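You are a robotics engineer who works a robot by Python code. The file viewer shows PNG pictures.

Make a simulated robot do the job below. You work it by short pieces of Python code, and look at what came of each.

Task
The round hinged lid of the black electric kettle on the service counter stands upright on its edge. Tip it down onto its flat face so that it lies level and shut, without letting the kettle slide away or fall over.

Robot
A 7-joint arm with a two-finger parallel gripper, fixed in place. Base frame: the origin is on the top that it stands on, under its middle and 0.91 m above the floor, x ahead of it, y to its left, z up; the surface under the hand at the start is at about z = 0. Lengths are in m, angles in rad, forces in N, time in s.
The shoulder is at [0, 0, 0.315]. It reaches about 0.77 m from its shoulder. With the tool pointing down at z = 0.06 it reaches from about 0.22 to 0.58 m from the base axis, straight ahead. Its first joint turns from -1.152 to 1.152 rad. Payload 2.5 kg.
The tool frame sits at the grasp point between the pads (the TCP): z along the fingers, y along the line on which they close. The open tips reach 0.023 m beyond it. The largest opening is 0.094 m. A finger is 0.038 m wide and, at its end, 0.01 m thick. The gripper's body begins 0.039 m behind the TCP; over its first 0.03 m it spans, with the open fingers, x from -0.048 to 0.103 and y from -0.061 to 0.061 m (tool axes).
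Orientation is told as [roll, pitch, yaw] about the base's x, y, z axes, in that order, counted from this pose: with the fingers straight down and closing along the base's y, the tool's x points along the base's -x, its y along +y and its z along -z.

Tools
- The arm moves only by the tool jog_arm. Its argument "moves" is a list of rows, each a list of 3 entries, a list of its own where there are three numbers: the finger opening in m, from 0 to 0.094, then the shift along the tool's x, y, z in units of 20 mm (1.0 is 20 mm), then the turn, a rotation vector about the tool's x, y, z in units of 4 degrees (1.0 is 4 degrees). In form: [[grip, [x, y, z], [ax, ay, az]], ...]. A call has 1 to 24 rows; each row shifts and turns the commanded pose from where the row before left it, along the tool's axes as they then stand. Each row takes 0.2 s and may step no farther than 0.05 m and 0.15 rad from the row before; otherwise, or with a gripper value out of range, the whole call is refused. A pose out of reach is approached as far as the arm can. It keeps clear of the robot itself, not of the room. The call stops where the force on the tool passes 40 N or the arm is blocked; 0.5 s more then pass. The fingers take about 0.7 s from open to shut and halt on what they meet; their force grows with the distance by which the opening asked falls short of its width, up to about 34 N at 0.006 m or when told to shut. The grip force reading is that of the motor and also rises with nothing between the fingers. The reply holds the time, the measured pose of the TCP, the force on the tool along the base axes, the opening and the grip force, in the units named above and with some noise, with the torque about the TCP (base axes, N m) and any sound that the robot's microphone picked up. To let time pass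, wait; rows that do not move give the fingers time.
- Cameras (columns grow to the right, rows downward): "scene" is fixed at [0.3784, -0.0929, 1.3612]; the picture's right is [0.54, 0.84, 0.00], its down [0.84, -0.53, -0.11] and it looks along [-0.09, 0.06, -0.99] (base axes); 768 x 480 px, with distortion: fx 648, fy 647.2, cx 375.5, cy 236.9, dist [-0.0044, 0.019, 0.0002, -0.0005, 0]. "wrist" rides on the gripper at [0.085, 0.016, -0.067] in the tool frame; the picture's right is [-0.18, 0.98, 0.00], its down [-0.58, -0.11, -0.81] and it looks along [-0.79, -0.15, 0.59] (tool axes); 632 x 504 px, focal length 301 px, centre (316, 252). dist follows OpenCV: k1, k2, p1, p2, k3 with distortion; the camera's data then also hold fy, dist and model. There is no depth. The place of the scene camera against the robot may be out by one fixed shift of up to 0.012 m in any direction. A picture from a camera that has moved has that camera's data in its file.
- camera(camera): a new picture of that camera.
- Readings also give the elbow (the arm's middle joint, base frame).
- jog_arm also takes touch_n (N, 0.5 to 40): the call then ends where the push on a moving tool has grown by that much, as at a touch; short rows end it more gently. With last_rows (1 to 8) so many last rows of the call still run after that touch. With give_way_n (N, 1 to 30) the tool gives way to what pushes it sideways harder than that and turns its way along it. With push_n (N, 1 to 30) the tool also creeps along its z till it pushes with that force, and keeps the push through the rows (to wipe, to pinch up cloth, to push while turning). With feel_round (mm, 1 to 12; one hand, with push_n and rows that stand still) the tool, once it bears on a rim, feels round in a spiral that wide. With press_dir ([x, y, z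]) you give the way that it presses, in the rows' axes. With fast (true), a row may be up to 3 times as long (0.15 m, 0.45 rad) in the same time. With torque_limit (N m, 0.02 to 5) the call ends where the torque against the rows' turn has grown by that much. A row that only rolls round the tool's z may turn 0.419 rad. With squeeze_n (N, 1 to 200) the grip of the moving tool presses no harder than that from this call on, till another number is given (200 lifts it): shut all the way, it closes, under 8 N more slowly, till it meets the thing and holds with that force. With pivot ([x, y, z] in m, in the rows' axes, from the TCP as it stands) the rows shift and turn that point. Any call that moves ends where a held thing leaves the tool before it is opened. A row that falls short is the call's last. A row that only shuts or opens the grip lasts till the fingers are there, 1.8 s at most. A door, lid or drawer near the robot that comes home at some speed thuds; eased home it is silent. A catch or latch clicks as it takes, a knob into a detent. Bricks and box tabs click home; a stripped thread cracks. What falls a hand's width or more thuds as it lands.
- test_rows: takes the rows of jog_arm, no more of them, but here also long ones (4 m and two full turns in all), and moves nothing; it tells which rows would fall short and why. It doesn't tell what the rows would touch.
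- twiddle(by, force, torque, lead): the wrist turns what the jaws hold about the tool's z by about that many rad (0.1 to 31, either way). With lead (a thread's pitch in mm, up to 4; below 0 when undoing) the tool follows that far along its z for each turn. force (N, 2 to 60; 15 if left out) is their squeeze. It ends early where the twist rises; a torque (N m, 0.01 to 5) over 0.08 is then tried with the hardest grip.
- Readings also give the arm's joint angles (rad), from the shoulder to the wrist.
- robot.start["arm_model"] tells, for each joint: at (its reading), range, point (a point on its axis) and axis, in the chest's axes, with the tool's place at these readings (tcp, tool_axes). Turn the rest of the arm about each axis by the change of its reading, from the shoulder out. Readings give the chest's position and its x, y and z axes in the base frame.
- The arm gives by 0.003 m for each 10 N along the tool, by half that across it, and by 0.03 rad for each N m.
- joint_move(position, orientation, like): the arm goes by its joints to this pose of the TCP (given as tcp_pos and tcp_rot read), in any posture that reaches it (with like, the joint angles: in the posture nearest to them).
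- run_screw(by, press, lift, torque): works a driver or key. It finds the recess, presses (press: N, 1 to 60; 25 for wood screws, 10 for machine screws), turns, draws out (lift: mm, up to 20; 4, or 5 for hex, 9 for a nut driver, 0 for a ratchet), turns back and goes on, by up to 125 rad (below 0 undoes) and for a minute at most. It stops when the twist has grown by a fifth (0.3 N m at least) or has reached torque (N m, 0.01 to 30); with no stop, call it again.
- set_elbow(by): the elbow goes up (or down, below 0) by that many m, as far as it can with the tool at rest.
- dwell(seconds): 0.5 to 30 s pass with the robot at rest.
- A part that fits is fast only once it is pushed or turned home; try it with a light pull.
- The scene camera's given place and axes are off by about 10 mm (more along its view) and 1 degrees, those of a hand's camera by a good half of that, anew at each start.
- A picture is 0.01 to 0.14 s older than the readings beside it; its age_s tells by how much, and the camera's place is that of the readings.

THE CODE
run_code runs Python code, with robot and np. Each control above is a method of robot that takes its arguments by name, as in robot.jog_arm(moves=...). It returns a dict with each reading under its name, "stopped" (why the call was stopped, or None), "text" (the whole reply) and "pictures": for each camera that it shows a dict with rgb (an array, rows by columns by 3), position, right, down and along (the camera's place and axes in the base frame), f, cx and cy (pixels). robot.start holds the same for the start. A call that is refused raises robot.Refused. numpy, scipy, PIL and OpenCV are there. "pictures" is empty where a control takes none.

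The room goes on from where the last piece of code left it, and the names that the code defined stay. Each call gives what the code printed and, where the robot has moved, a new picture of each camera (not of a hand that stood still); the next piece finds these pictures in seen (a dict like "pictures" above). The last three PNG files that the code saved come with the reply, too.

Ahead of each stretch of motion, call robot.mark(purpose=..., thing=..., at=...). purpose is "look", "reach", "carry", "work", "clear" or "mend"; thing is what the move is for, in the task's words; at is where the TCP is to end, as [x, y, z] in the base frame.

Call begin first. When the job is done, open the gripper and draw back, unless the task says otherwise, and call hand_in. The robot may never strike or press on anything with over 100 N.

Request:
begin()

```text
The code runs in /workdir/runs/start0.
clock: 0.0
tcp_pos: [0.231, -0.0264, 0.3915]
tcp_rot: [0.0, 0.001, 0.0]
contact_force: [-0.9, 1.3, -1.0]
moment: [0.02, -0.01, 0.01]
width: 0.094
finger_force: 0.2
joint angles: [0.021, -0.314, -0.077, 2.126, -0.024, 1.328, -0.089]
elbow: [-0.0672, -0.0006, 0.6101]
chest position: [-0.0005, 0.0001, 0.3146]
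chest axes: [[1.0, 0.0, 0.0], [0.0, 1.0, 0.0], [0.0, 0.0, 1.0]]
at 0 s; pictures: scene, wrist
```

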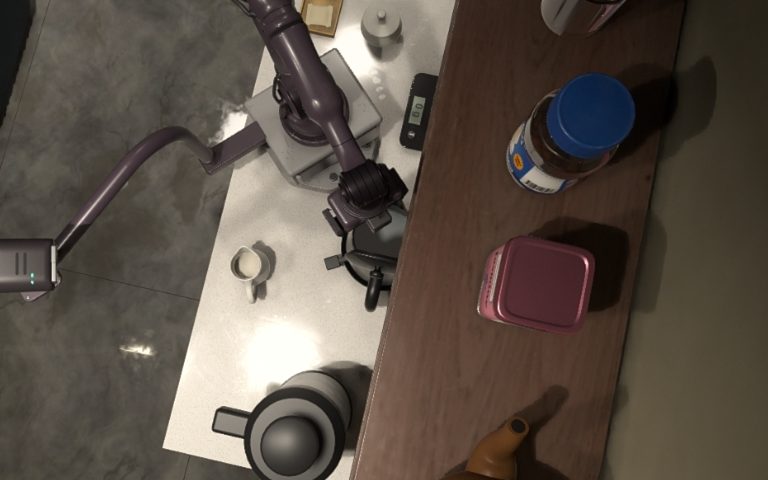

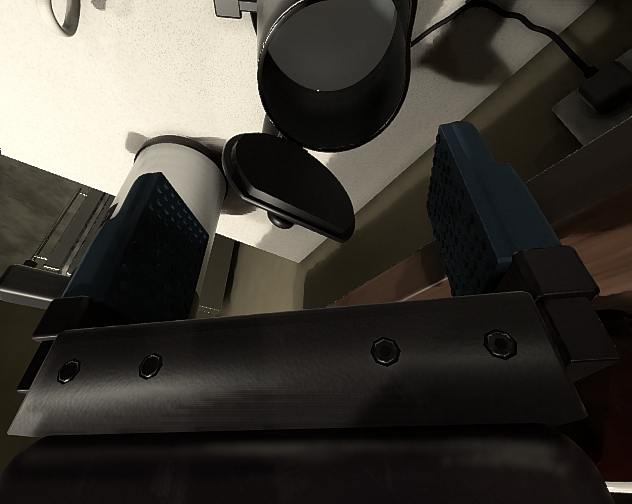

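```python
from PIL import Image
import cv2
s=robot.start
for k,v in s.items():
    if k!='pictures': print(k,v)
for n,p in s['pictures'].items():
    print(n,{k:v for k,v in p.items() if k!='rgb'})
sc=s['pictures']['scene']['rgb']; wr=s['pictures']['wrist']['rgb']
def crop(img,x0,y0,x1,y1,k,name,g=1.0):
    a=(255*(img[y0:y1,x0:x1]/255.)**g).astype(np.uint8)
    Image.fromarray(a).resize(((x1-x0)*k,(y1-y0)*k),Image.BICUBIC).save(name)
crop(sc,300,160,440,330,7,'a.png',0.6)
crop(wr,180,0,460,280,4,'b.png',0.5)
crop(sc,0,0,768,480,2,'c.png',0.7)
```

```text
stopped None
text clock: 0.0
tcp_pos: [0.231, -0.0264, 0.3915]
tcp_rot: [0.0, 0.001, 0.0]
contact_force: [-0.9, 1.3, -1.0]
moment: [0.02, -0.01, 0.01]
width: 0.094
finger_force: 0.2
joint angles: [0.021, -0.314, -0.077, 2.126, -0.024, 1.328, -0.089]
elbow: [-0.0672, -0.0006, 0.6101]
chest position: [-0.0005, 0.0001, 0.3146]
chest axes: [[1.0, 0.0, 0.0], [0.0, 1.0, 0.0], [0.0, 0.0, 1.0]]
clock 0.0
tcp_pos [0.231, -0.0264, 0.3915]
tcp_rot [0.0, 0.001, 0.0]
contact_force [-0.9, 1.3, -1.0]
moment [0.02, -0.01, 0.01]
width 0.094
finger_force 0.2
joint angles [0.021, -0.314, -0.077, 2.126, -0.024, 1.328, -0.089]
elbow [-0.0672, -0.0006, 0.6101]
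chest position [-0.0005, 0.0001, 0.3146]
chest axes [[1.0, 0.0, 0.0], [0.0, 1.0, 0.0], [0.0, 0.0, 1.0]]
arm_model {'at': [0.02077, -0.31346, -0.07767, 2.12633, -0.02461, 1.32802, -0.08866], 'range': [[-1.11701, 1.11701], [-1.46608, 2.05949], [-2.56563, 2.56563], [0.03491, 2.56563], [-2.86234, 2.86234], [-2.00713, 2.00713], [-3.00197, 3.00197]], 'point': [[0.0, 0.0, -0.115], [0.0, 0.0, 0.0], [-0.0277, 0.0006, 0.0856], [-0.0666, -0.0007, 0.2938], [0.0327, -0.0102, 0.2973], [0.2299, -0.0278, 0.2482], [0.2299, -0.0278, 0.1842]], 'axis': [[0.0, 0.0, -1.0], [0.0207, 0.9998, 0.0], [-0.3083, 0.0064, 0.9513], [0.0944, 0.9952, 0.0239], [0.9668, -0.0859, -0.2405], [0.0885, 0.9961, 0.0], [-0.0001, 0.0, -1.0]], 'slides': [False, False, False, False, False, False, False], 'tcp': [0.2299, -0.0278, 0.0772], 'tool_axes': [[-1.0, 0.0, 0.0001], [0.0, 1.0, 0.0], [-0.0001, 0.0, -1.0]]}
scene {'position': array([ 0.3784, -0.0929,  1.3612]), 'right': array([0.5372, 0.8435, 0.    ]), 'down': array([ 0.8383, -0.5339, -0.1105]), 'along': array([-0.0932,  0.0594, -0.9939]), 'f': 648.0, 'cx': 375.5, 'cy': 236.9, 'fy': 647.2, 'dist': array([-0.0044,  0.019 ,  0.0002, -0.0005,  0.    ]), 'model': 'radial', 'age_s': 0.119}
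wrist {'position': array([ 0.1471, -0.0124,  0.4598]), 'right': array([0.1829, 0.9831, 0.    ]), 'down': array([ 0.582 , -0.1084,  0.8059]), 'along': array([ 0.7923, -0.1474, -0.592 ]), 'f': 301.4, 'cx': 316.0, 'cy': 252.0, 'age_s': 0.113}
at 0 s; pictures: a.png, b.png, c.png
```

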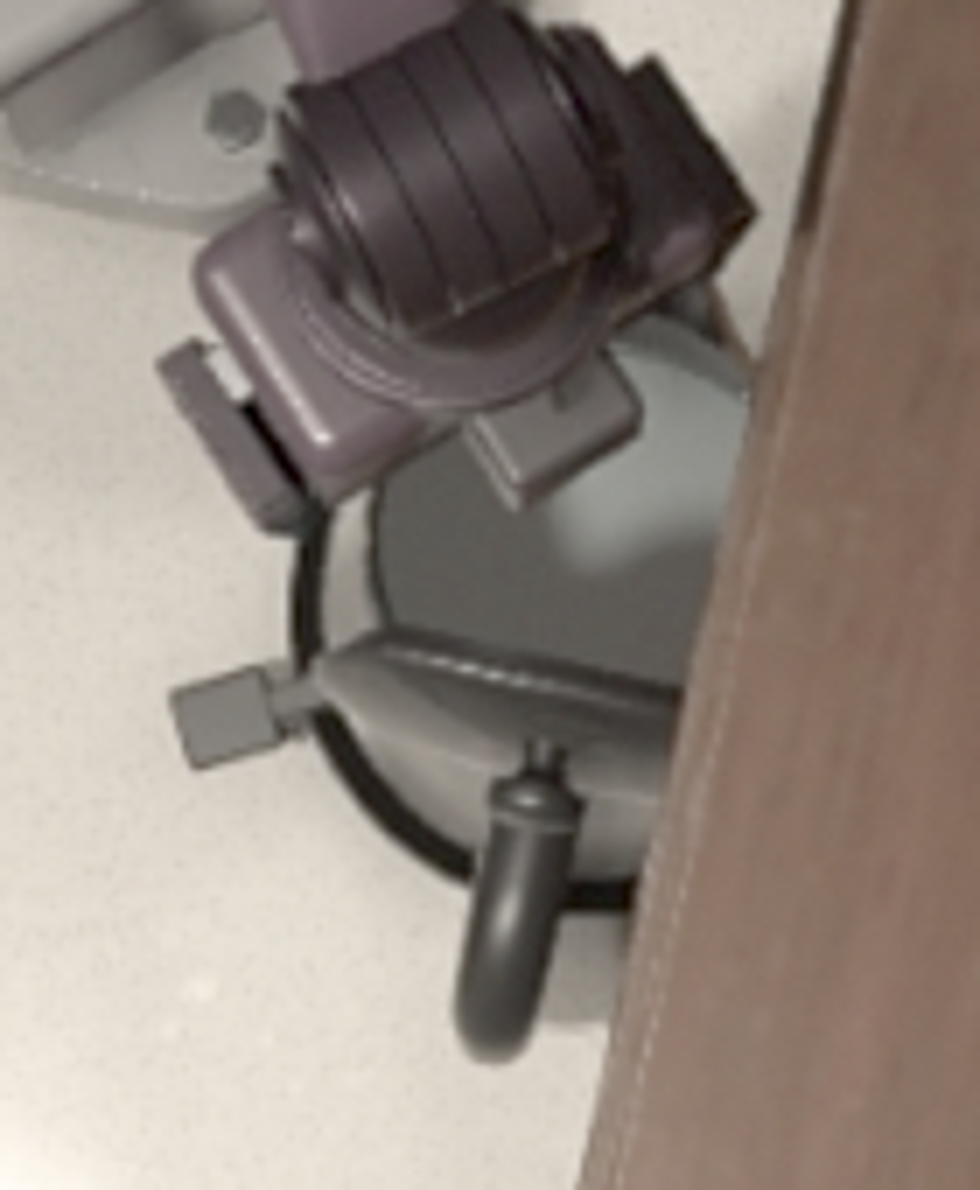

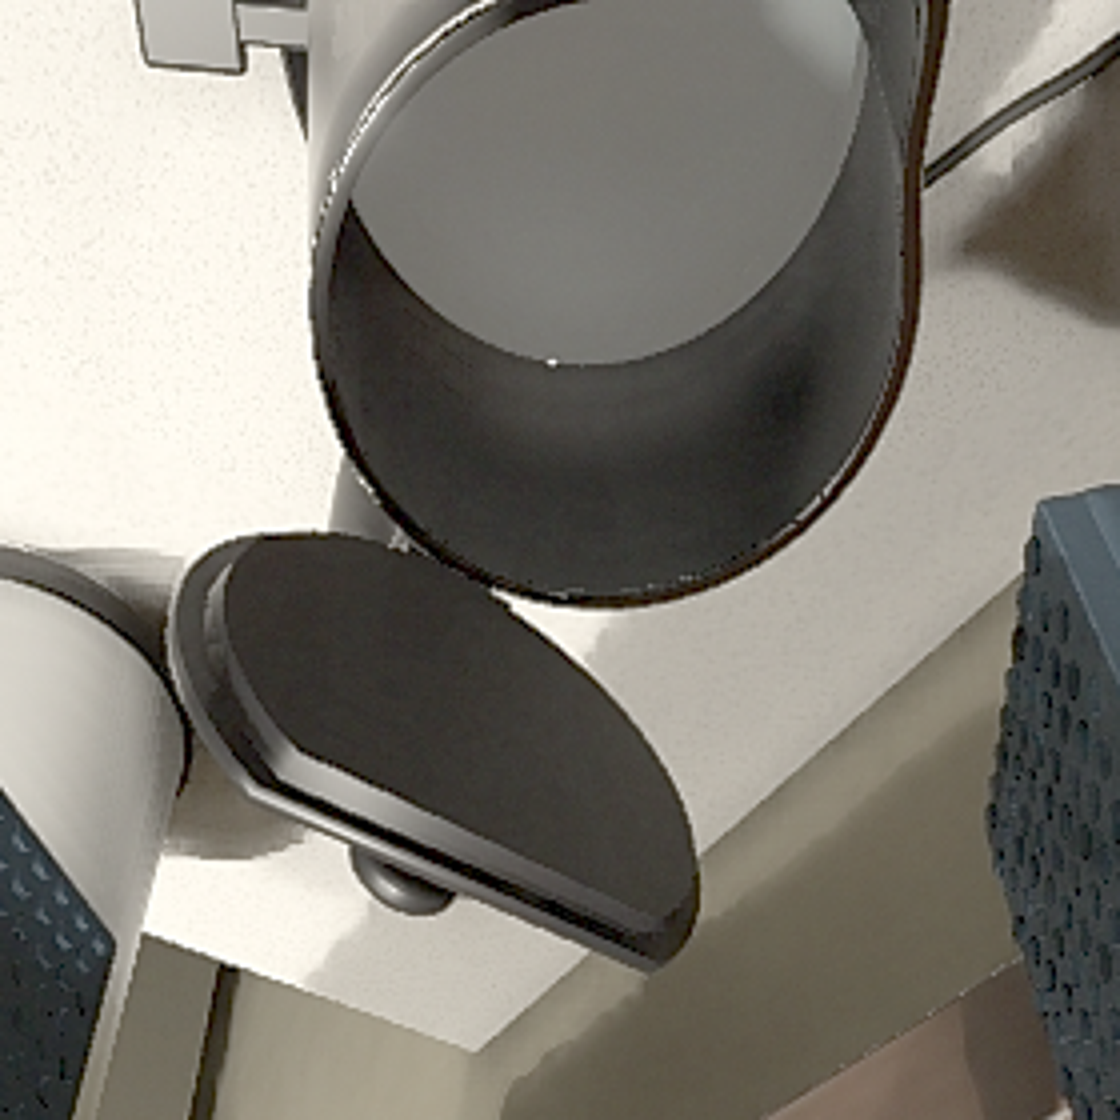

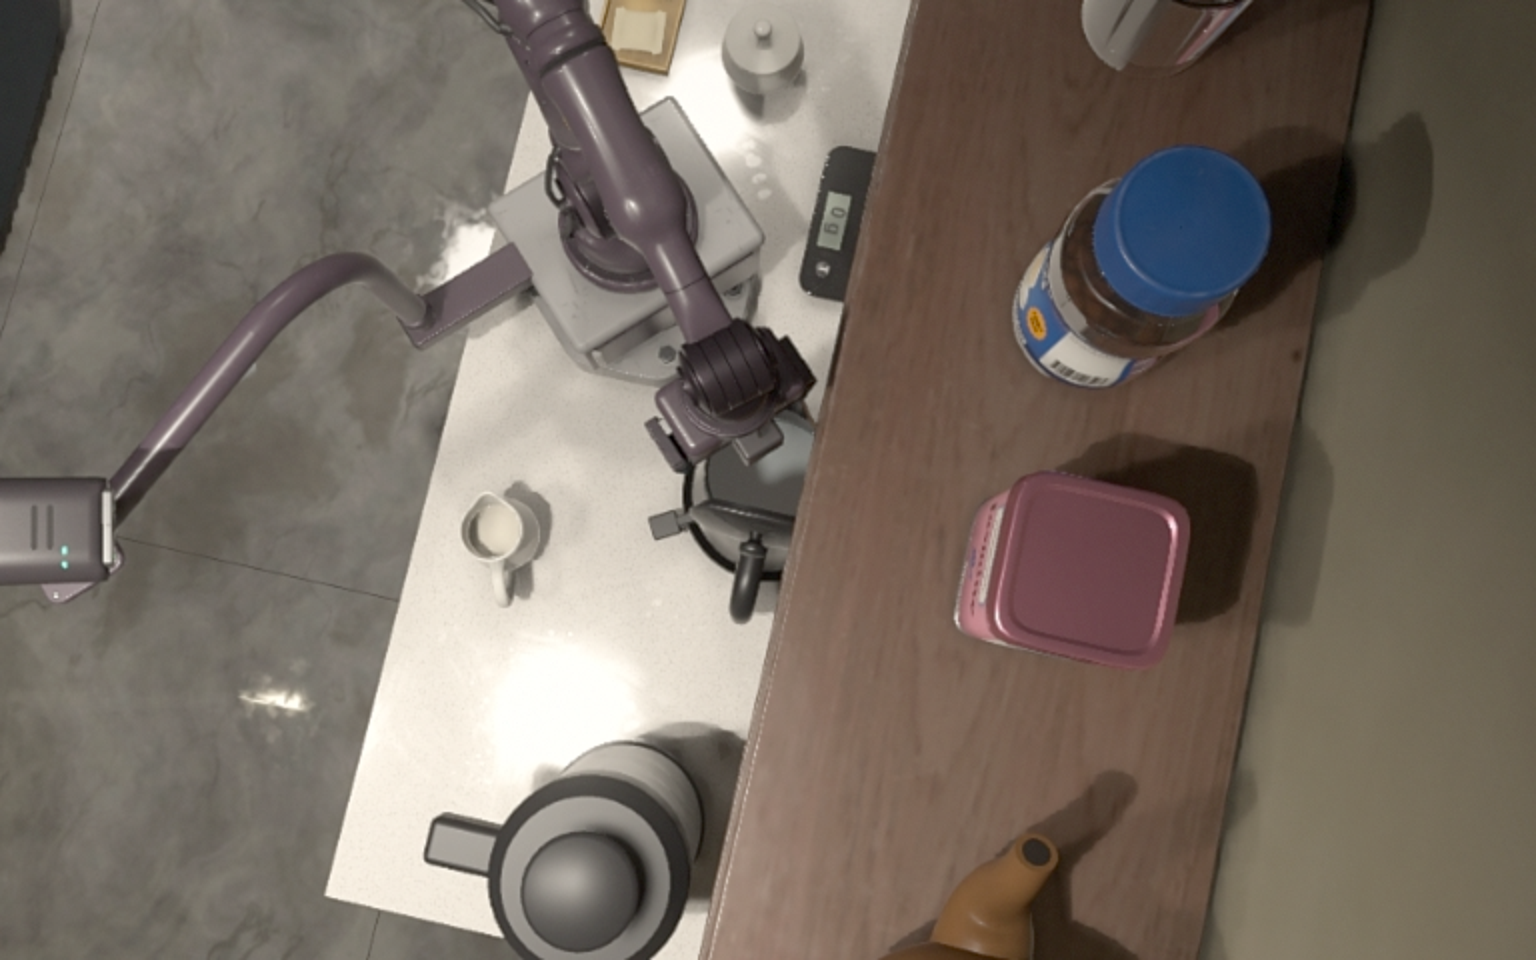

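```python
PS=s['pictures']['scene']; PW=s['pictures']['wrist']
def ray(p,u,v):
    x=(u-p['cx'])/p['f']; y=(v-p['cy'])/p.get('fy',p['f'])
    if 'dist' in p:
        K=np.array([[p['f'],0,p['cx']],[0,p['fy'],p['cy']],[0,0,1]])
        x,y=cv2.undistortPoints(np.array([[[u,v]]],float),K,np.array(p['dist']))[0,0]
    d=np.array(p['along'])+x*np.array(p['right'])+y*np.array(p['down'])
    return np.array(p['position']),d/np.linalg.norm(d)
def proj(p,X):
    X=np.atleast_2d(X)-p['position']
    c=np.stack([X@p['right'],X@p['down'],X@p['along']],1)
    if 'dist' in p:
        K=np.array([[p['f'],0,p['cx']],[0,p['fy'],p['cy']],[0,0,1]])
        return cv2.projectPoints(c,np.zeros(3),np.zeros(3),K,np.array(p['dist']))[0][:,0]
    return np.stack([p['cx']+p['f']*c[:,0]/c[:,2],p['cy']+p['f']*c[:,1]/c[:,2]],1)
def atz(p,u,v,z):
    o,d=ray(p,u,v); return o+d*(z-o[2])/d[2]
def tri(*obs):
    A=np.zeros((3,3));b=np.zeros(3);R=[]
    for p,u,v in obs:
        o,d=ray(p,u,v);M=np.eye(3)-np.outer(d,d);A+=M;b+=M@o;R.append((M,o))
    X=np.linalg.solve(A,b)
    return X,[float(np.linalg.norm(M@(X-o))) for M,o in R]
np.set_printoptions(precision=4,suppress=True)
print('knob',tri((PS,376.5,274),(PW,281,219)))
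print('switch corner',tri((PS,328,270),(PW,216.5,16.5)))
print('switch corner2',tri((PS,340,266),(PW,241,18)))
print('lid corner',tri((PS,355,250),(PW,255,187)))
print('counter corner', atz(PS,163,448,0), 'wrist back corner',atz(PW,298,263,0), atz(PW,0,155,0),atz(PW,560,30,0))
print('counter front edge',atz(PS,163,448,0),atz(PS,262,55,0))
print('jug handle',tri((PS,251,300),(PW,66,35)))
for z in (0.5,0.6,0.7,0.8): print(z,atz(PS,459,0,z),atz(PS,352,480,z))
# average several frames for less grain
def avg(cam,n=6):
    L=[robot.camera(camera=cam)['pictures'][cam] for _ in range(n)]
    p=dict(L[-1]); p['rgb']=np.mean([l['rgb'] for l in L],0); return p
PWa=avg('wrist',4); PSa=avg('scene',4)
a=(255*(PWa['rgb'][::-1,::-1]/255.)**0.5).astype(np.uint8)
Image.fromarray(a).resize((1264,1008),Image.BICUBIC).save('a.png')
crop(PSa['rgb'],310,190,420,320,9,'b.png',0.55)
```

```text
knob (array([ 0.3282, -0.068 ,  0.2884]), [0.007852474552288989, 0.007852474552288949])
switch corner (array([ 0.2516, -0.1405,  0.0299]), [0.010754383736489865, 0.010754383736489903])
switch corner2 (array([ 0.2587, -0.1152,  0.0221]), [0.009678282061789417, 0.009678282061789478])
lid corner (array([ 0.2774, -0.0739,  0.3038]), [0.004731082683914557, 0.00473108268391452])
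counter corner [ 0.3838 -0.6098  0.    ] wrist back corner [ 0.8031 -0.1841  0.    ] [ 0.3703 -0.6298  0.    ] [ 0.3455  0.2701 -0.    ]
counter front edge [ 0.3838 -0.6098  0.    ] [-0.2195 -0.0056  0.    ]
jug handle (array([ 0.2253, -0.2936,  0.0813]), [0.007822240540037606, 0.00782224054003771])
0.5 [0.0795 0.2357 0.5   ] [ 0.5466 -0.2357  0.5   ]
0.6 [0.1142 0.1975 0.6   ] [ 0.5271 -0.2191  0.6   ]
0.7 [0.1489 0.1594 0.7   ] [ 0.5075 -0.2025  0.7   ]
0.8 [0.1836 0.1212 0.8   ] [ 0.488  -0.1859  0.8   ]
at 0 s; pictures: a.png, b.png
```

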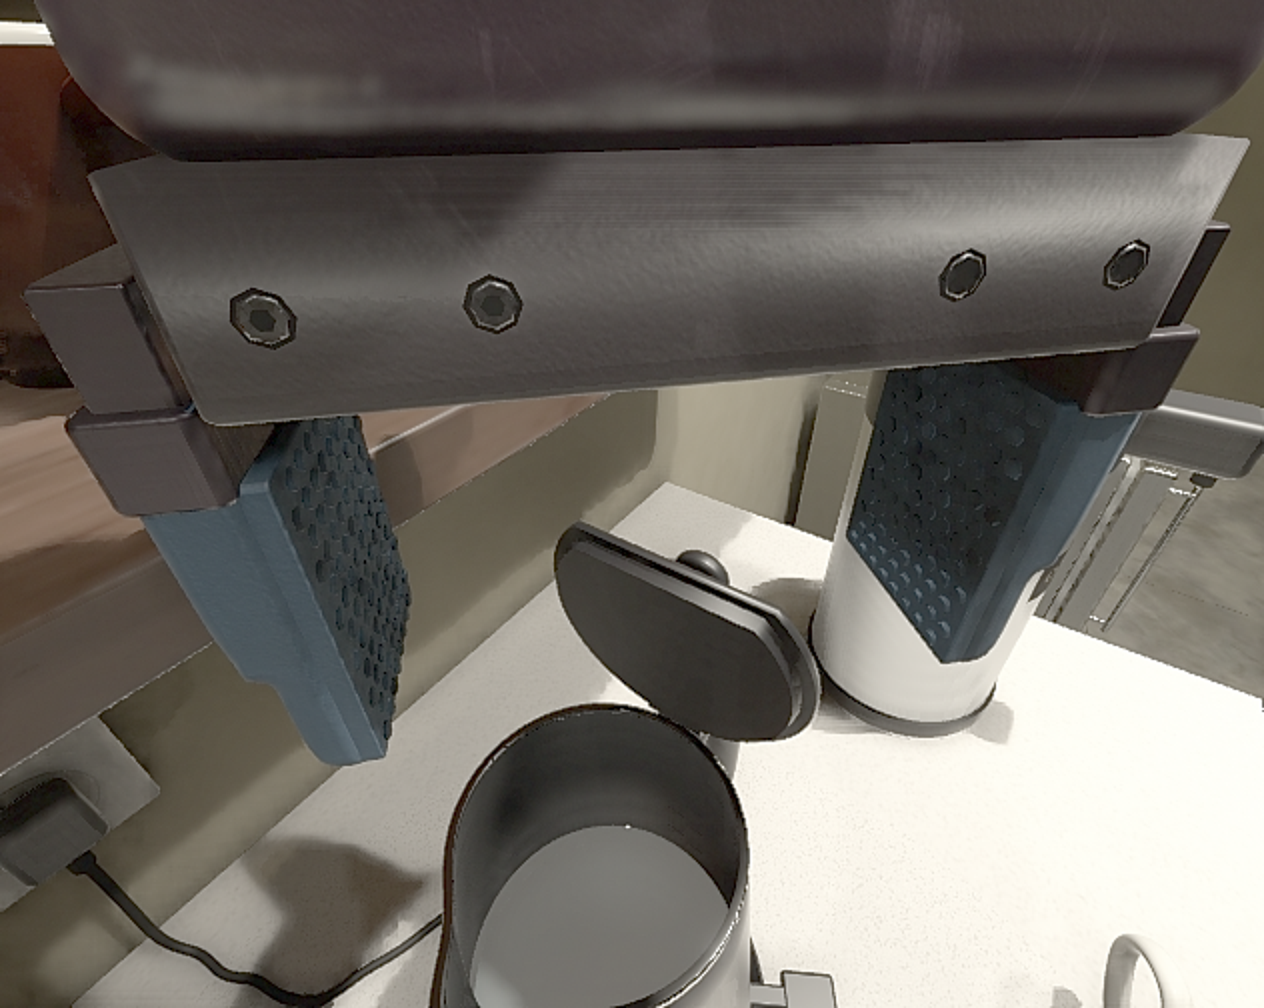

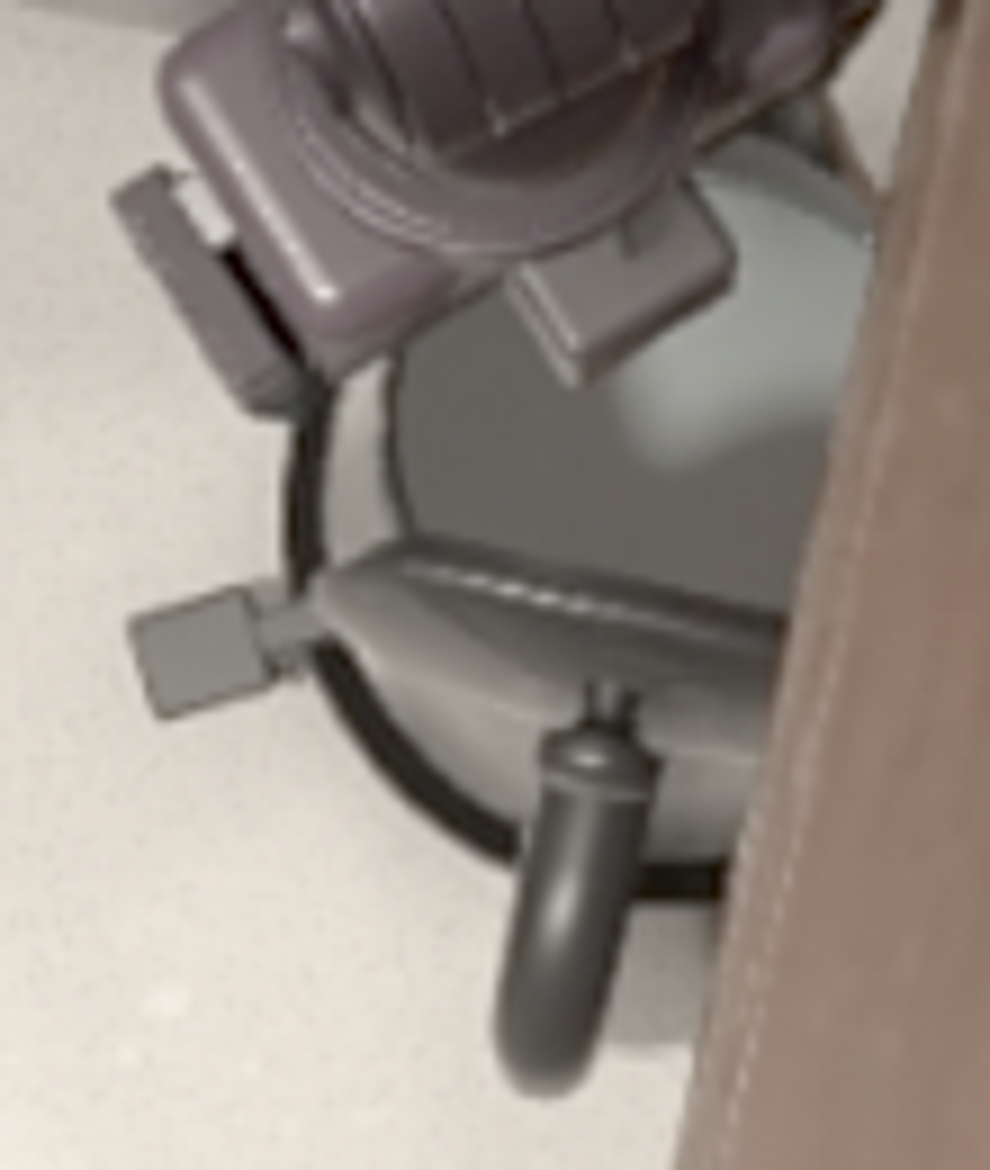

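```python
def unrot(u,v): return (631.5-(u+0.5)/2, 503.5-(v+0.5)/2)
def plane(p,a,b):
    o,d1=ray(p,*a);_,d2=ray(p,*b);n=np.cross(d1,d2);n/=np.linalg.norm(n);return n,n@o
def line(P1,P2,near=np.array([0.3,0,0.4])):
    d=np.cross(P1[0],P2[0]);d/=np.linalg.norm(d)
    return np.linalg.solve(np.array([P1[0],P2[0],d]),[P1[1],P2[1],d@near]),d
Ps=plane(PS,(459,0),(352,480))
print('top',line(Ps,plane(PW,unrot(0,632),unrot(470,405))))
print('bottom',line(Ps,plane(PW,unrot(0,765),unrot(620,392))))
print('lid top edge',line(plane(PS,(355,250),(396,258)),plane(PW,unrot(578,522),unrot(778,610)),np.array([0.3,-0.04,0.3])))
rot=PWa['rgb'][::-1,::-1]
crop(rot,0,150,340,460,4,'a.png',0.6)
crop(rot,200,240,440,504,5,'b.png',0.5)
im=cv2.resize((255*(PSa['rgb']/255)**0.6).astype(np.uint8)[0:300,220:460],None,fx=4,fy=4,interpolation=cv2.INTER_CUBIC)
def dr(X,c=(255,0,0)):
    for u,v in proj(PS,X): cv2.circle(im,(int((u+.5-220)*4),int((v+.5)*4)),2,c,-1)
T=np.array([0.23,-0.0272,0.3917])
dr([T,T+[0,0,0.107],T+[0,0,0.171],[0,0,0],[0,0,0.2],[0,0,0.315]])
dr([T+[a,b,0.039] for a in(-0.019,0.019) for b in (-.061,.061)],(0,255,0))
t=np.linspace(0,2*np.pi,60)
dr(np.stack([0.06*np.cos(t),0.06*np.sin(t),0*t+0.17],1),(0,0,255))
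dr(T+np.stack([0.035*np.cos(t),0.035*np.sin(t),0*t+0.107],1),(0,0,255))
Image.fromarray(im).save('c.png')
```

```text
top (array([0.3082, 0.0087, 0.3784]), array([ 0.7041, -0.7098, -0.0199]))
bottom (array([0.3083, 0.0094, 0.3534]), array([ 0.7041, -0.7099, -0.0173]))
lid top edge (array([ 0.3048, -0.0451,  0.3211]), array([0.6904, 0.7232, 0.0181]))
at 0 s; pictures: a.png, b.png, c.png
```

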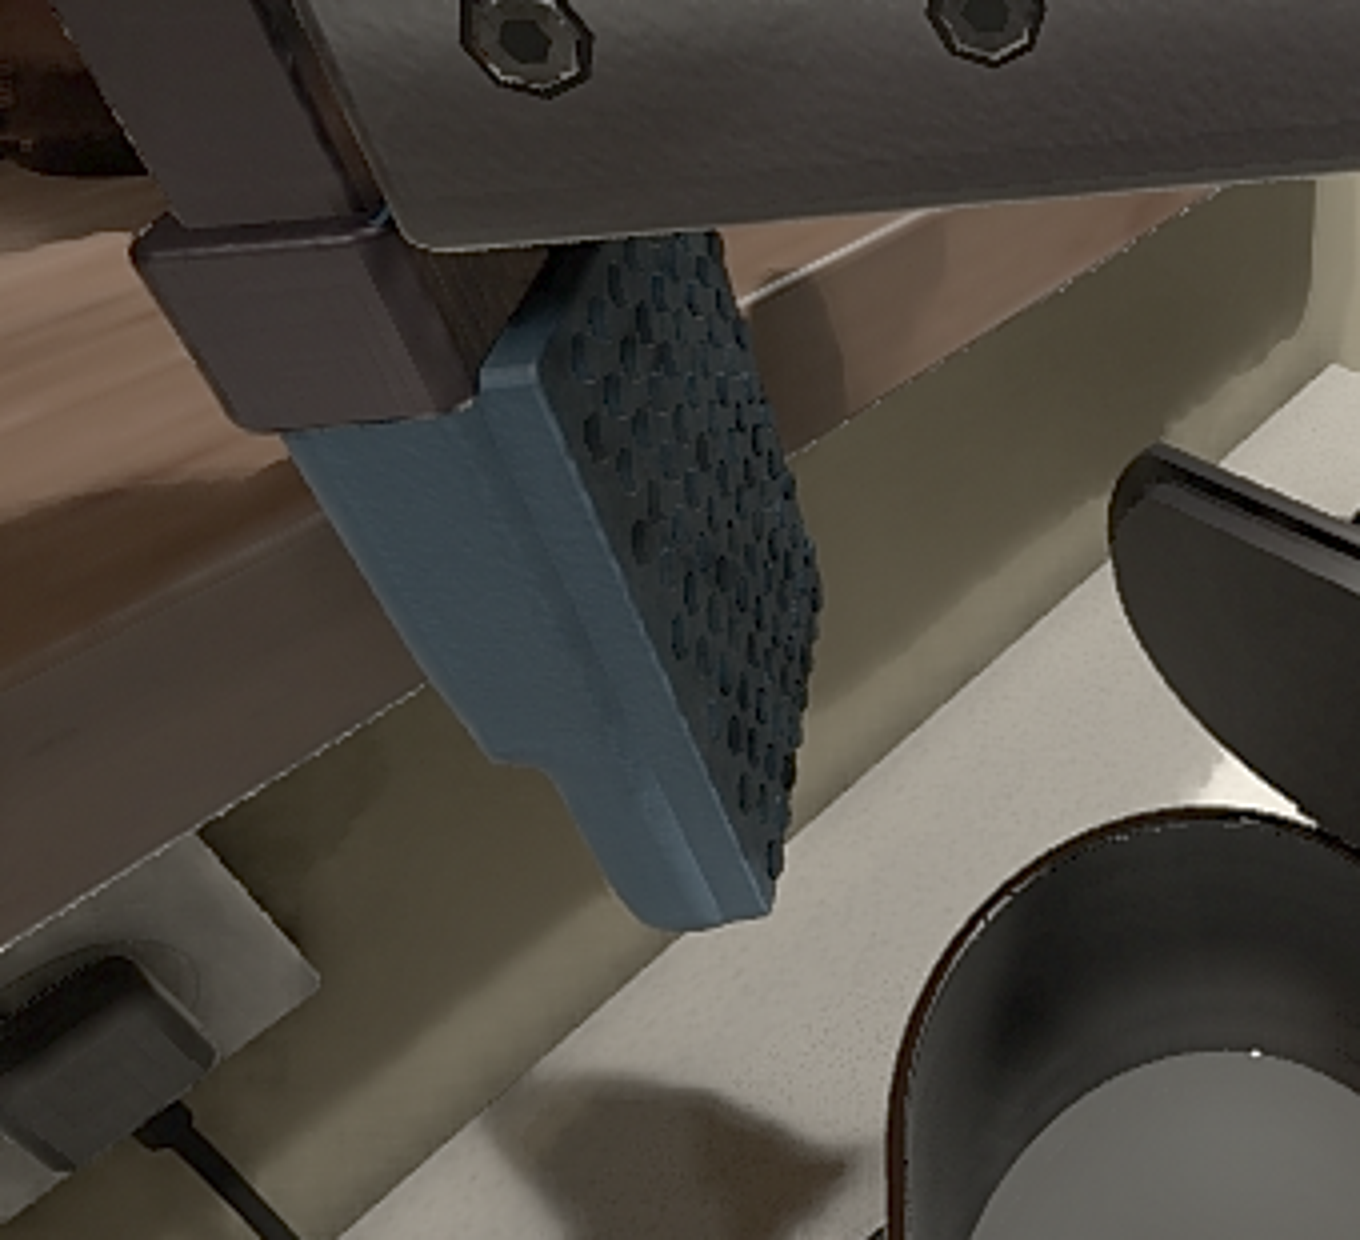

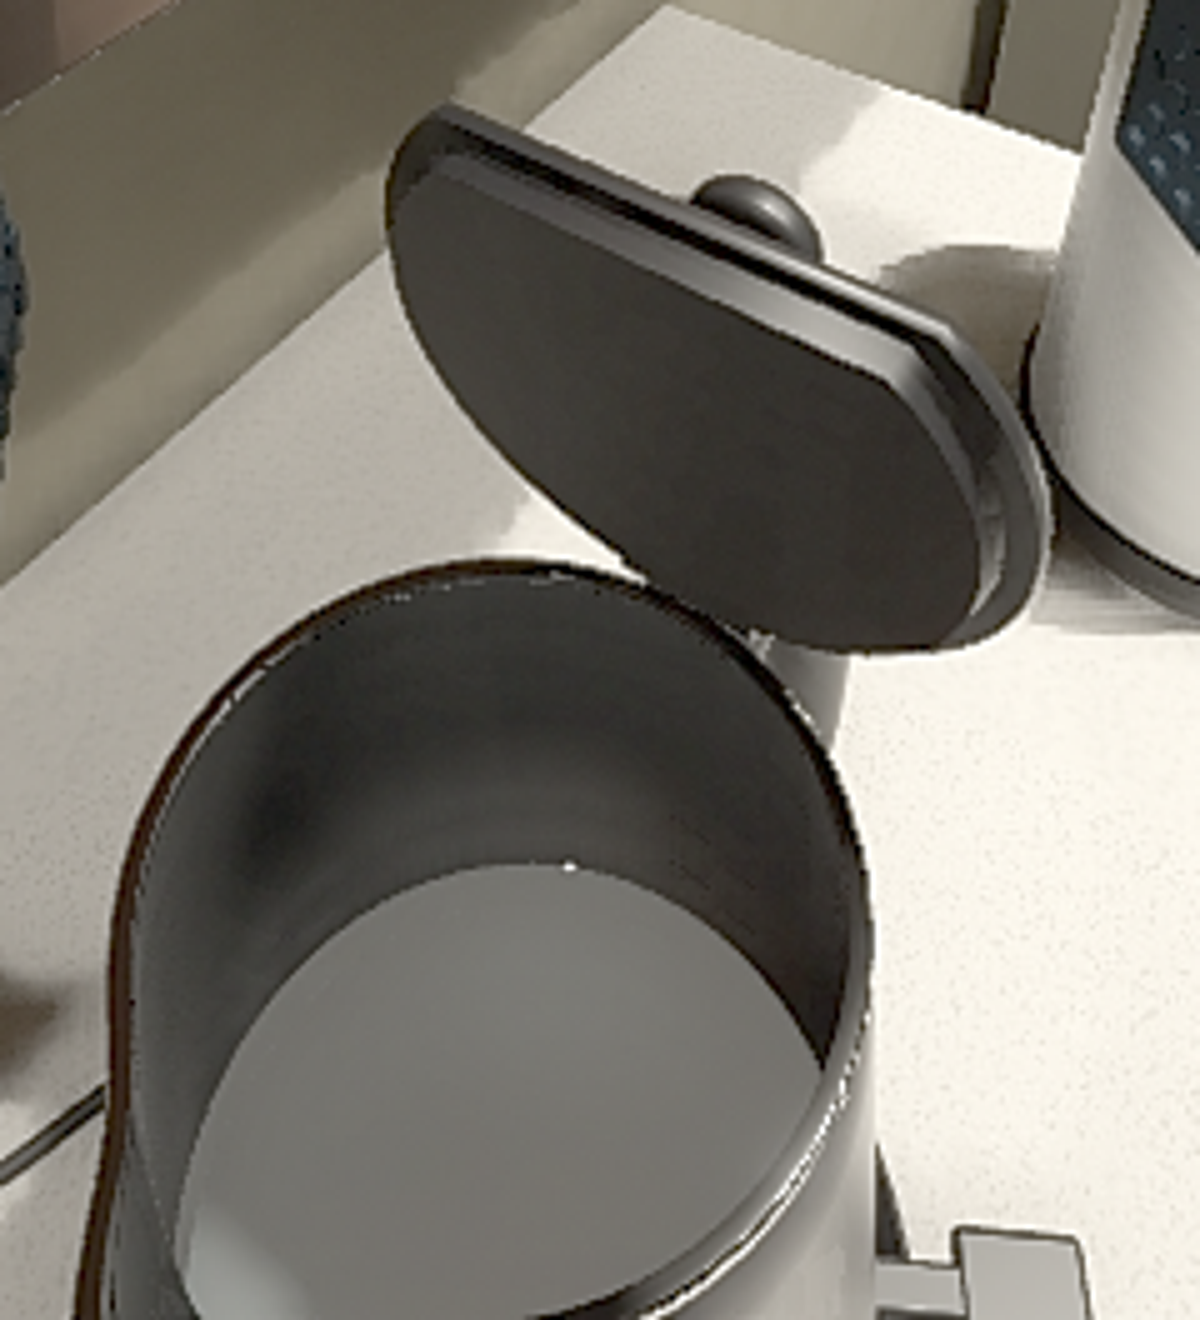

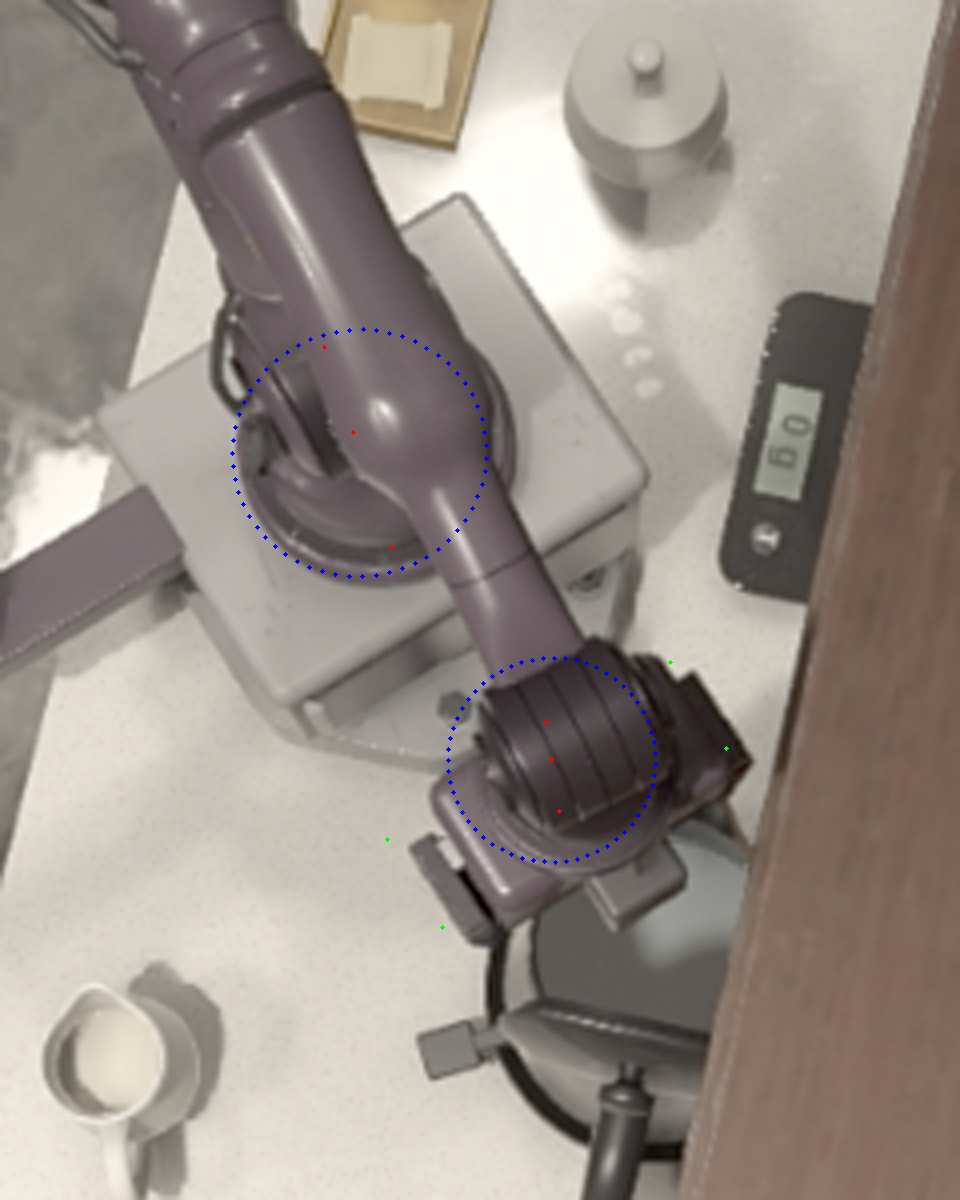

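```python
from scipy.optimize import least_squares
from scipy.spatial.transform import Rotation as Rot
def adj(p,e):
    q=dict(p);R=Rot.from_rotvec(e[3:]).as_matrix()
    q['position']=p['position']+e[:3]
    for k in('right','down','along'): q[k]=R@p[k]
    return q
c4=lambda u,v:(220+u/4-.5,v/4-.5)
b9=lambda u,v:(310+u/9-.5,190+v/9-.5)
w5=lambda u,v:(631-(200+u/5-.5),503-(240+v/5-.5))
w4=lambda u,v:(631-(u/4-.5),503-(150+v/4-.5))
known=[(T+[0,0,0.05],c4(580.75,804.5),1.0),(T+[0,0,0.171],c4(570,735),1.5),(np.array([0,0,0.2]),c4(372.5,448),2.0)]
corr=[((376.5,274),w5(755,228),1.5),(b9(160,720),w5(1080,1238),1),(b9(275,682),w5(957,1228),1),((163,448),None,1)]
rim=[w5(*p) for p in [(110,970),(128,860),(185,735),(270,640),(400,572),(510,557),(620,574),(790,690),(845,800),(872,940),(860,1070),(800,1185),(700,1285)]]
lidout=[w5(*p) for p in [(400,140),(384,195),(1000,390),(1040,460),(1052,540),(1030,610),(970,646)]]
lidcorn=[w5(445,103),w5(948,327)]
base_s=[b9(*p) for p in [(283,520),(292,440),(330,700),(400,795),(490,860),(680,902)]]
Z=np.array([0,0,1.])
def model(x):
    cx,cy,zr,R,psi,th,Rl,cut,ha,hz,kn,sb,szt,szb,sps,Rb=x[12:]
    a=np.array([np.cos(psi),np.sin(psi),0]);b=np.cross(Z,a)
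    C=np.array([cx,cy,zr]); u=-np.cos(th)*a+np.sin(th)*Z; n=np.sin(th)*a+np.cos(th)*Z
    L=C+a*(R+ha)+Z*hz+u*Rl
    return a,b,C,u,n,L
def res(x):
    S=adj(PS,x[:6]);W=adj(PW,x[6:12]);r=[]
    cx,cy,zr,R,psi,th,Rl,cut,ha,hz,kn,sb,szt,szb,sps,Rb=x[12:]
    a,b,C,u,n,L=model(x)
    r+=list(x[:3]/[.008,.008,.014])+list(x[3:6]/.012)+list(x[6:9]/.0035)+list(x[9:12]/.007)
    for X,px,sg in known: r+=list((proj(S,X)[0]-px)/sg)
    d=proj(S,T+[0,.061,.05])[0]-proj(S,T+[0,-.061,.05])[0]; r.append((np.arctan2(d[1],d[0])-np.arctan2(717.5-891.5,722.5-439))/0.015)
    d=proj(S,[0,.1,.2])[0]-proj(S,[0,-.1,.2])[0]; r.append((np.arctan2(d[1],d[0])-np.arctan2(193+478-705-415,460+648-285-97))/0.008)
    for ps,pw,sg in corr[1:3]:
        X,_=tri((S,*ps),(W,*pw)); r+=list((proj(S,X)[0]-ps)/sg)+list((proj(W,X)[0]-pw)/sg)
    K=L+n*kn; r+=list((proj(S,K)[0]-b9(597,770))/1)+list((proj(W,K)[0]-corr[0][1])/1.5)
    for p in rim: r.append((np.linalg.norm(atz(W,*p,zr)-C)-R)/0.001)
    for p in base_s: r.append((np.linalg.norm((atz(S,*p,0.015)-C)[:2])-Rb)/0.002)
    def onl(P,p):
        o,d=ray(P,*p);return o+d*((L-o)@n)/(d@n)-L
    for p in lidout: r.append((np.linalg.norm(onl(W,p))-Rl)/0.0012)
    h=np.sqrt(max(Rl**2-cut**2,1e-6))
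    r+=list(proj(W,L+u*cut+b*h)[0]-lidcorn[0])+list(proj(W,L+u*cut-b*h)[0]-lidcorn[1])
    r+=list((proj(S,L+u*cut-b*h)[0]-b9(385,565))/1.5)+list((proj(S,L-b*Rl)[0]-b9(312,598))/1.5)
    sv=np.array([np.cos(sps),np.sin(sps),0]); av=np.cross(sv,Z)
    for p in [(459,0),(352,480)]: r.append((atz(S,*p,szt)@sv-sb)/.002)
    for p in [w4(0,692),w4(320,525),w4(750,305),w4(925,212)]: r.append((atz(W,*p,szt)@sv-sb)/.003)
    for p in [w4(0,950),w4(420,688),w4(790,455),w4(1215,190)]: r.append((atz(W,*p,szb)@sv-sb)/.002)
    e=[atz(S,163,448,0)@av,atz(S,250,468,0)@av,atz(W,298,263,0)@av,atz(W,0,155,0)@av]
    r+=list((np.array(e)-np.mean(e))/.004)
    r+=[(ha-0.004)/.005,(hz-0.003)/.004]
    return np.array(r)
x0=np.r_[np.zeros(12),0.27,-0.02,0.22,0.06,-0.78,1.5,0.06,0.035,0.004,0.003,0.025,0.215,0.38,0.355,0.785,0.08]
f=least_squares(res,x0,x_scale=0.01);x=f.x
sd=np.sqrt(np.diag(np.linalg.inv(f.jac.T@f.jac)))
print(x[:12],f.cost)
for nme,v,e in zip('cx,cy,zr,R,psi,th,Rl,cut,ha,hz,kn,sb,szt,szb,sps,Rb'.split(','),x[12:],sd[12:]): print(nme,round(v,4),round(e,4))
print(np.round(f.fun,1))
a,b,C,u,n,L=model(x);print(a,b,C,L,'ab',C@a,C@b,L@a)
S=adj(PS,x[:6]);W=adj(PW,x[6:12])
for z in (0,0.25,0.3,0.35): 
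    P=atz(S,295,387 if z else 371,z);print('flask',z,P@a,P@b)
P=atz(S,370,310,0.17);print('handle',P@a,P@b)
```

```text
[ 0.0007 -0.0003 -0.0015 -0.0046  0.0111  0.0009  0.004   0.0038 -0.0008
  0.005  -0.0009 -0.0005] 24.423772731806473
cx 0.2641 0.0025
cy -0.0155 0.0021
zr 0.2195 0.0048
R 0.0577 0.0012
psi -0.7709 0.0118
th 1.4311 0.0245
Rl 0.0576 0.0012
cut 0.0419 0.0012
ha 0.0029 0.0022
hz 0.0054 0.0022
kn 0.0285 0.0015
sb 0.2136 0.0023
szt 0.3887 0.0034
szb 0.3676 0.0035
sps 0.7835 0.0059
Rb 0.0896 0.0018
[ 0.1 -0.  -0.1 -0.4  0.9  0.1  1.1  1.1 -0.2  0.7 -0.1 -0.1  0.2 -0.1
  0.2  0.3  0.7  0.2 -0.6  0.3  0.1  0.  -0.1 -0.1  0.1 -0.  -0.2 -0.1
 -1.5  2.2 -2.1 -4.  -0.1 -0.3 -0.1  0.4  0.2 -0.1 -0.1  0.2 -0.8 -0.3
  0.8  0.3  0.  -0.2 -0.4 -0.1  0.2  0.3  0.2 -0.2 -0.1 -0.2  0.3 -0.1
  0.7  1.5  1.4 -0.2 -0.4  0.9  1.3 -1.4 -0.1 -1.4  0.3 -0.3 -0.1 -0.
 -0.   0.2  0.  -0.   0.1 -0.   0.  -0.2 -0.7  0.9 -0.2  0.6]
[ 0.7173 -0.6968  0.    ] [ 0.6968  0.7173 -0.    ] [ 0.2641 -0.0155  0.2195] [ 0.3019 -0.0521  0.2819] ab 0.20024456619647577 0.17294370714259166 0.25283820238786725
flask 0 0.4891831478282066 0.045592106600219076
flask 0.25 0.4870056073217951 0.07925183936789947
flask 0.3 0.4802404558789007 0.08457193001022018
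flask 0.35 0.47347530443600616 0.08989202065254087
handle 0.33526563521918834 0.17484536443652118
at 0 s; pictures: none, as the robot has not moved
```

```python
R0=np.diag([-1.,1,-1])
def Rof(rpy): return Rot.from_euler('xyz',rpy).as_matrix()@R0
def rows_for(p0,Ra,way,g):
    rows=[];p=np.array(p0,float);R=Ra
    for q,Q in way:
        rows.append([g,list(map(float,R.T@(q-p)/0.02)),list(map(float,Rot.from_matrix(R.T@Q).as_rotvec()/np.radians(4)))]);p=q;R=Q
    return rows
ab=lambda A,B,z:a*A+b*B+Z*z
yaw=np.arctan2(b[1],b[0]); Rw=Rof([0,0,yaw])
p0=np.array([0.2303,-0.0272,0.3917])
way=[]
for i in range(1,11):
    t=i/10;k=t*t*(3-2*t)
    way.append((ab(p0@a+(0.288-p0@a)*k,p0@b+(0.137-p0@b)*min(1,2*k),p0[2]+(0.362-p0[2])*k**3),Rof([0,0,yaw*k])))
rows1=rows_for(p0,Rof([0,0,0]),way,0.0)
test=way+[(ab(0.28,.139,.32),Rw),(ab(0.23,.139,.31),Rw),(ab(0.19,.139,.25),Rw)]
print(robot.test_rows(moves=rows_for(p0,Rof([0,0,0]),test,0.0))['text'])
def overlay(P,img,pts,name,box,k,g=0.55,flip=False):
    x0_,y0_,x1_,y1_=box
    im=cv2.resize((255*(img/255)**g).astype(np.uint8)[y0_:y1_,x0_:x1_],None,fx=k,fy=k,interpolation=cv2.INTER_CUBIC)
    for X,c in pts:
        for uu,vv in proj(P,X): cv2.circle(im,(int((uu+.5-x0_)*k),int((vv+.5-y0_)*k)),2,c,-1)
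    Image.fromarray(im[::-1,::-1] if flip else im).save(name)
tt=np.linspace(0,2*np.pi,72)[:,None]
pts=[(C+x[15]*(a*np.cos(tt)+b*np.sin(tt)),(255,0,0)),(L+u*np.minimum(x[18]*np.cos(tt),x[19])+x[18]*b*np.sin(tt),(0,255,0)),(L+n*x[22],(0,255,255))]
overlay(S,PSa['rgb'],pts,'a.png',(310,190,420,320),7);overlay(W,PWa['rgb'],pts,'b.png',(180,0,460,280),3,flip=True)
Kn,e=tri((S,*b9(597,770)),(W,*corr[0][1]));print(Kn@a,Kn@b,Kn[2],e)
```

```text
every row is in reach
0.2775982778033359 0.17476421389222882 0.29442496387604283 [0.00015918060965245393, 0.00015918060965246664]
at 0 s; pictures: scene, wrist, a.png, b.png
```

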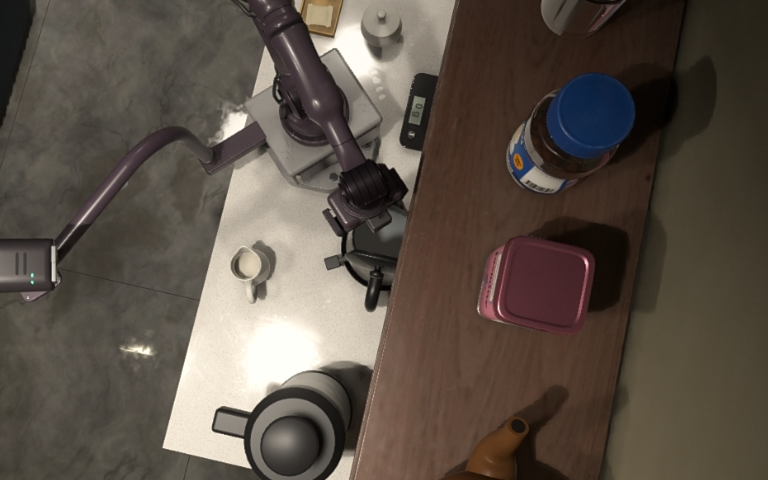

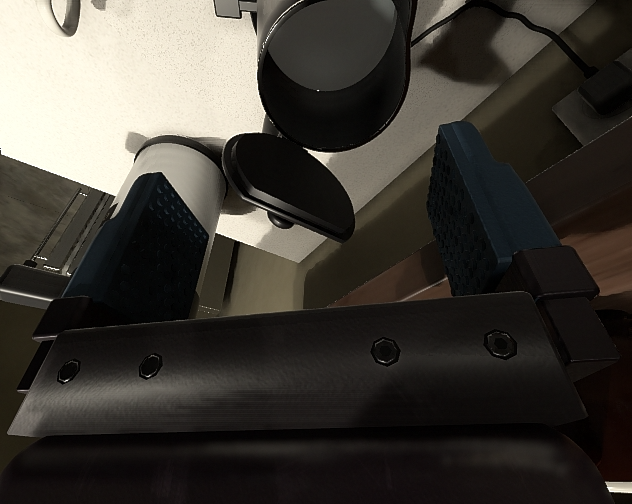

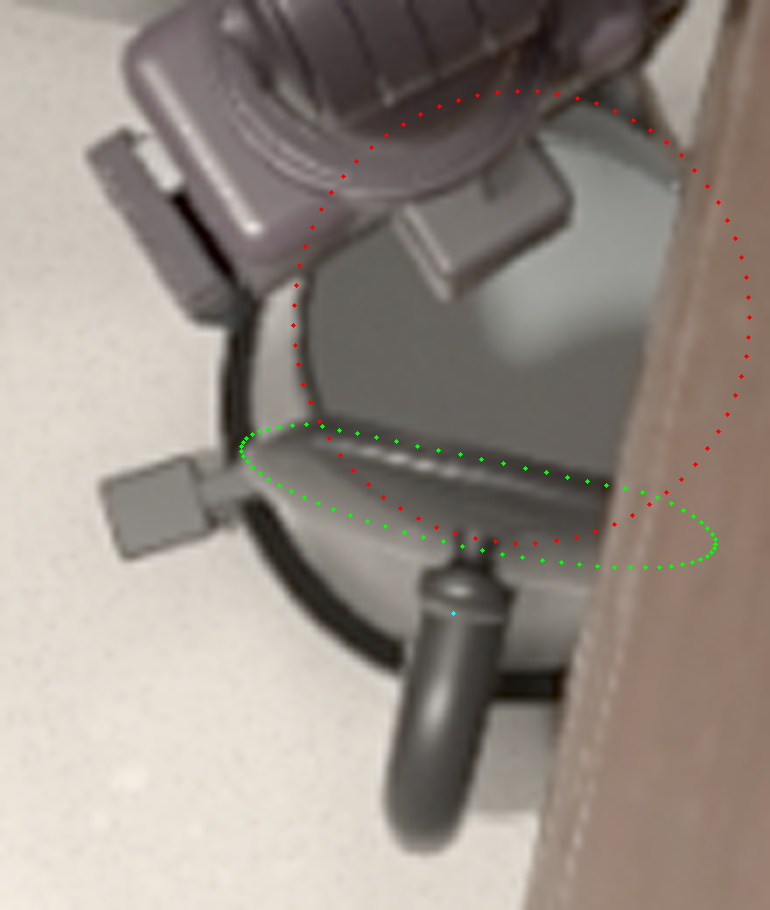

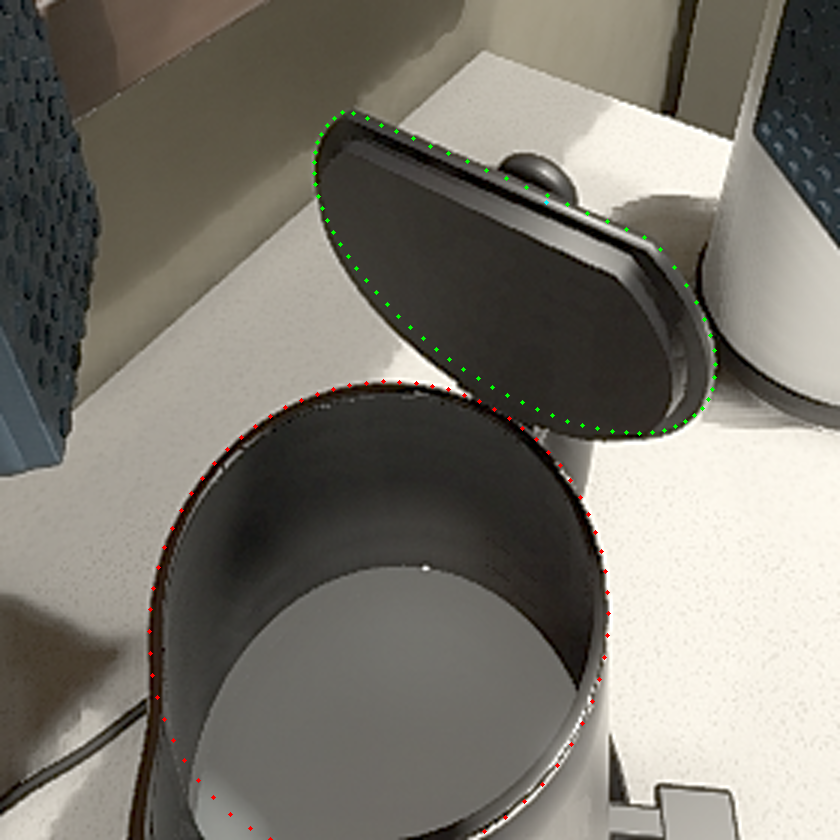

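```python
way=[]
for i in range(1,11):
    t=i/10;k=t*t*(3-2*t)
    way.append((ab(p0@a+(0.284-p0@a)*k,p0@b+(0.137-p0@b)*min(1,2*k),p0[2]+(0.356-p0[2])*k**3),Rof([0,0,yaw*k])))
robot.mark(purpose='reach',thing='kettle lid',at=list(map(float,way[-1][0])))
r=robot.jog_arm(moves=rows_for(p0,Rof([0,0,0]),way,0.0));print(r['text'])
cmd=way[-1][0];print(cmd)
P1=avg('wrist',4);S1=avg('scene',4)
def wadj(p,Rt):
    M=Rt@R0.T; return adj(p,np.r_[M@x[6:9],M@x[9:12]])
W1=wadj(P1,Rw)
overlay(W1,P1['rgb'],pts,'a.png',(0,0,632,504),2,flip=True)
overlay(S,S1['rgb'],pts,'b.png',(290,170,440,330),6)
```

```text
clock: 2.5
tcp_pos: [0.2995, -0.0999, 0.3553]
tcp_rot: [0.001, -0.003, 0.797]
contact_force: [-0.3, -0.1, 0.9]
moment: [-0.01, 0.01, 0.02]
width: 0.0002
finger_force: 26.9
joint angles: [0.019, -0.002, -0.304, 1.958, 0.002, 1.183, -1.122]
elbow: [0.0273, -0.0082, 0.6135]
joints allow a turn about the tool's z of: [4.014, -1.745]
chest position: [-0.0005, 0.0001, 0.3146]
chest axes: [[1.0, 0.0, 0.0], [0.0, 1.0, 0.0], [0.0, 0.0, 1.0]]
[ 0.2992 -0.0996  0.356 ]
at 2 s; pictures: scene, wrist, a.png, b.png
```

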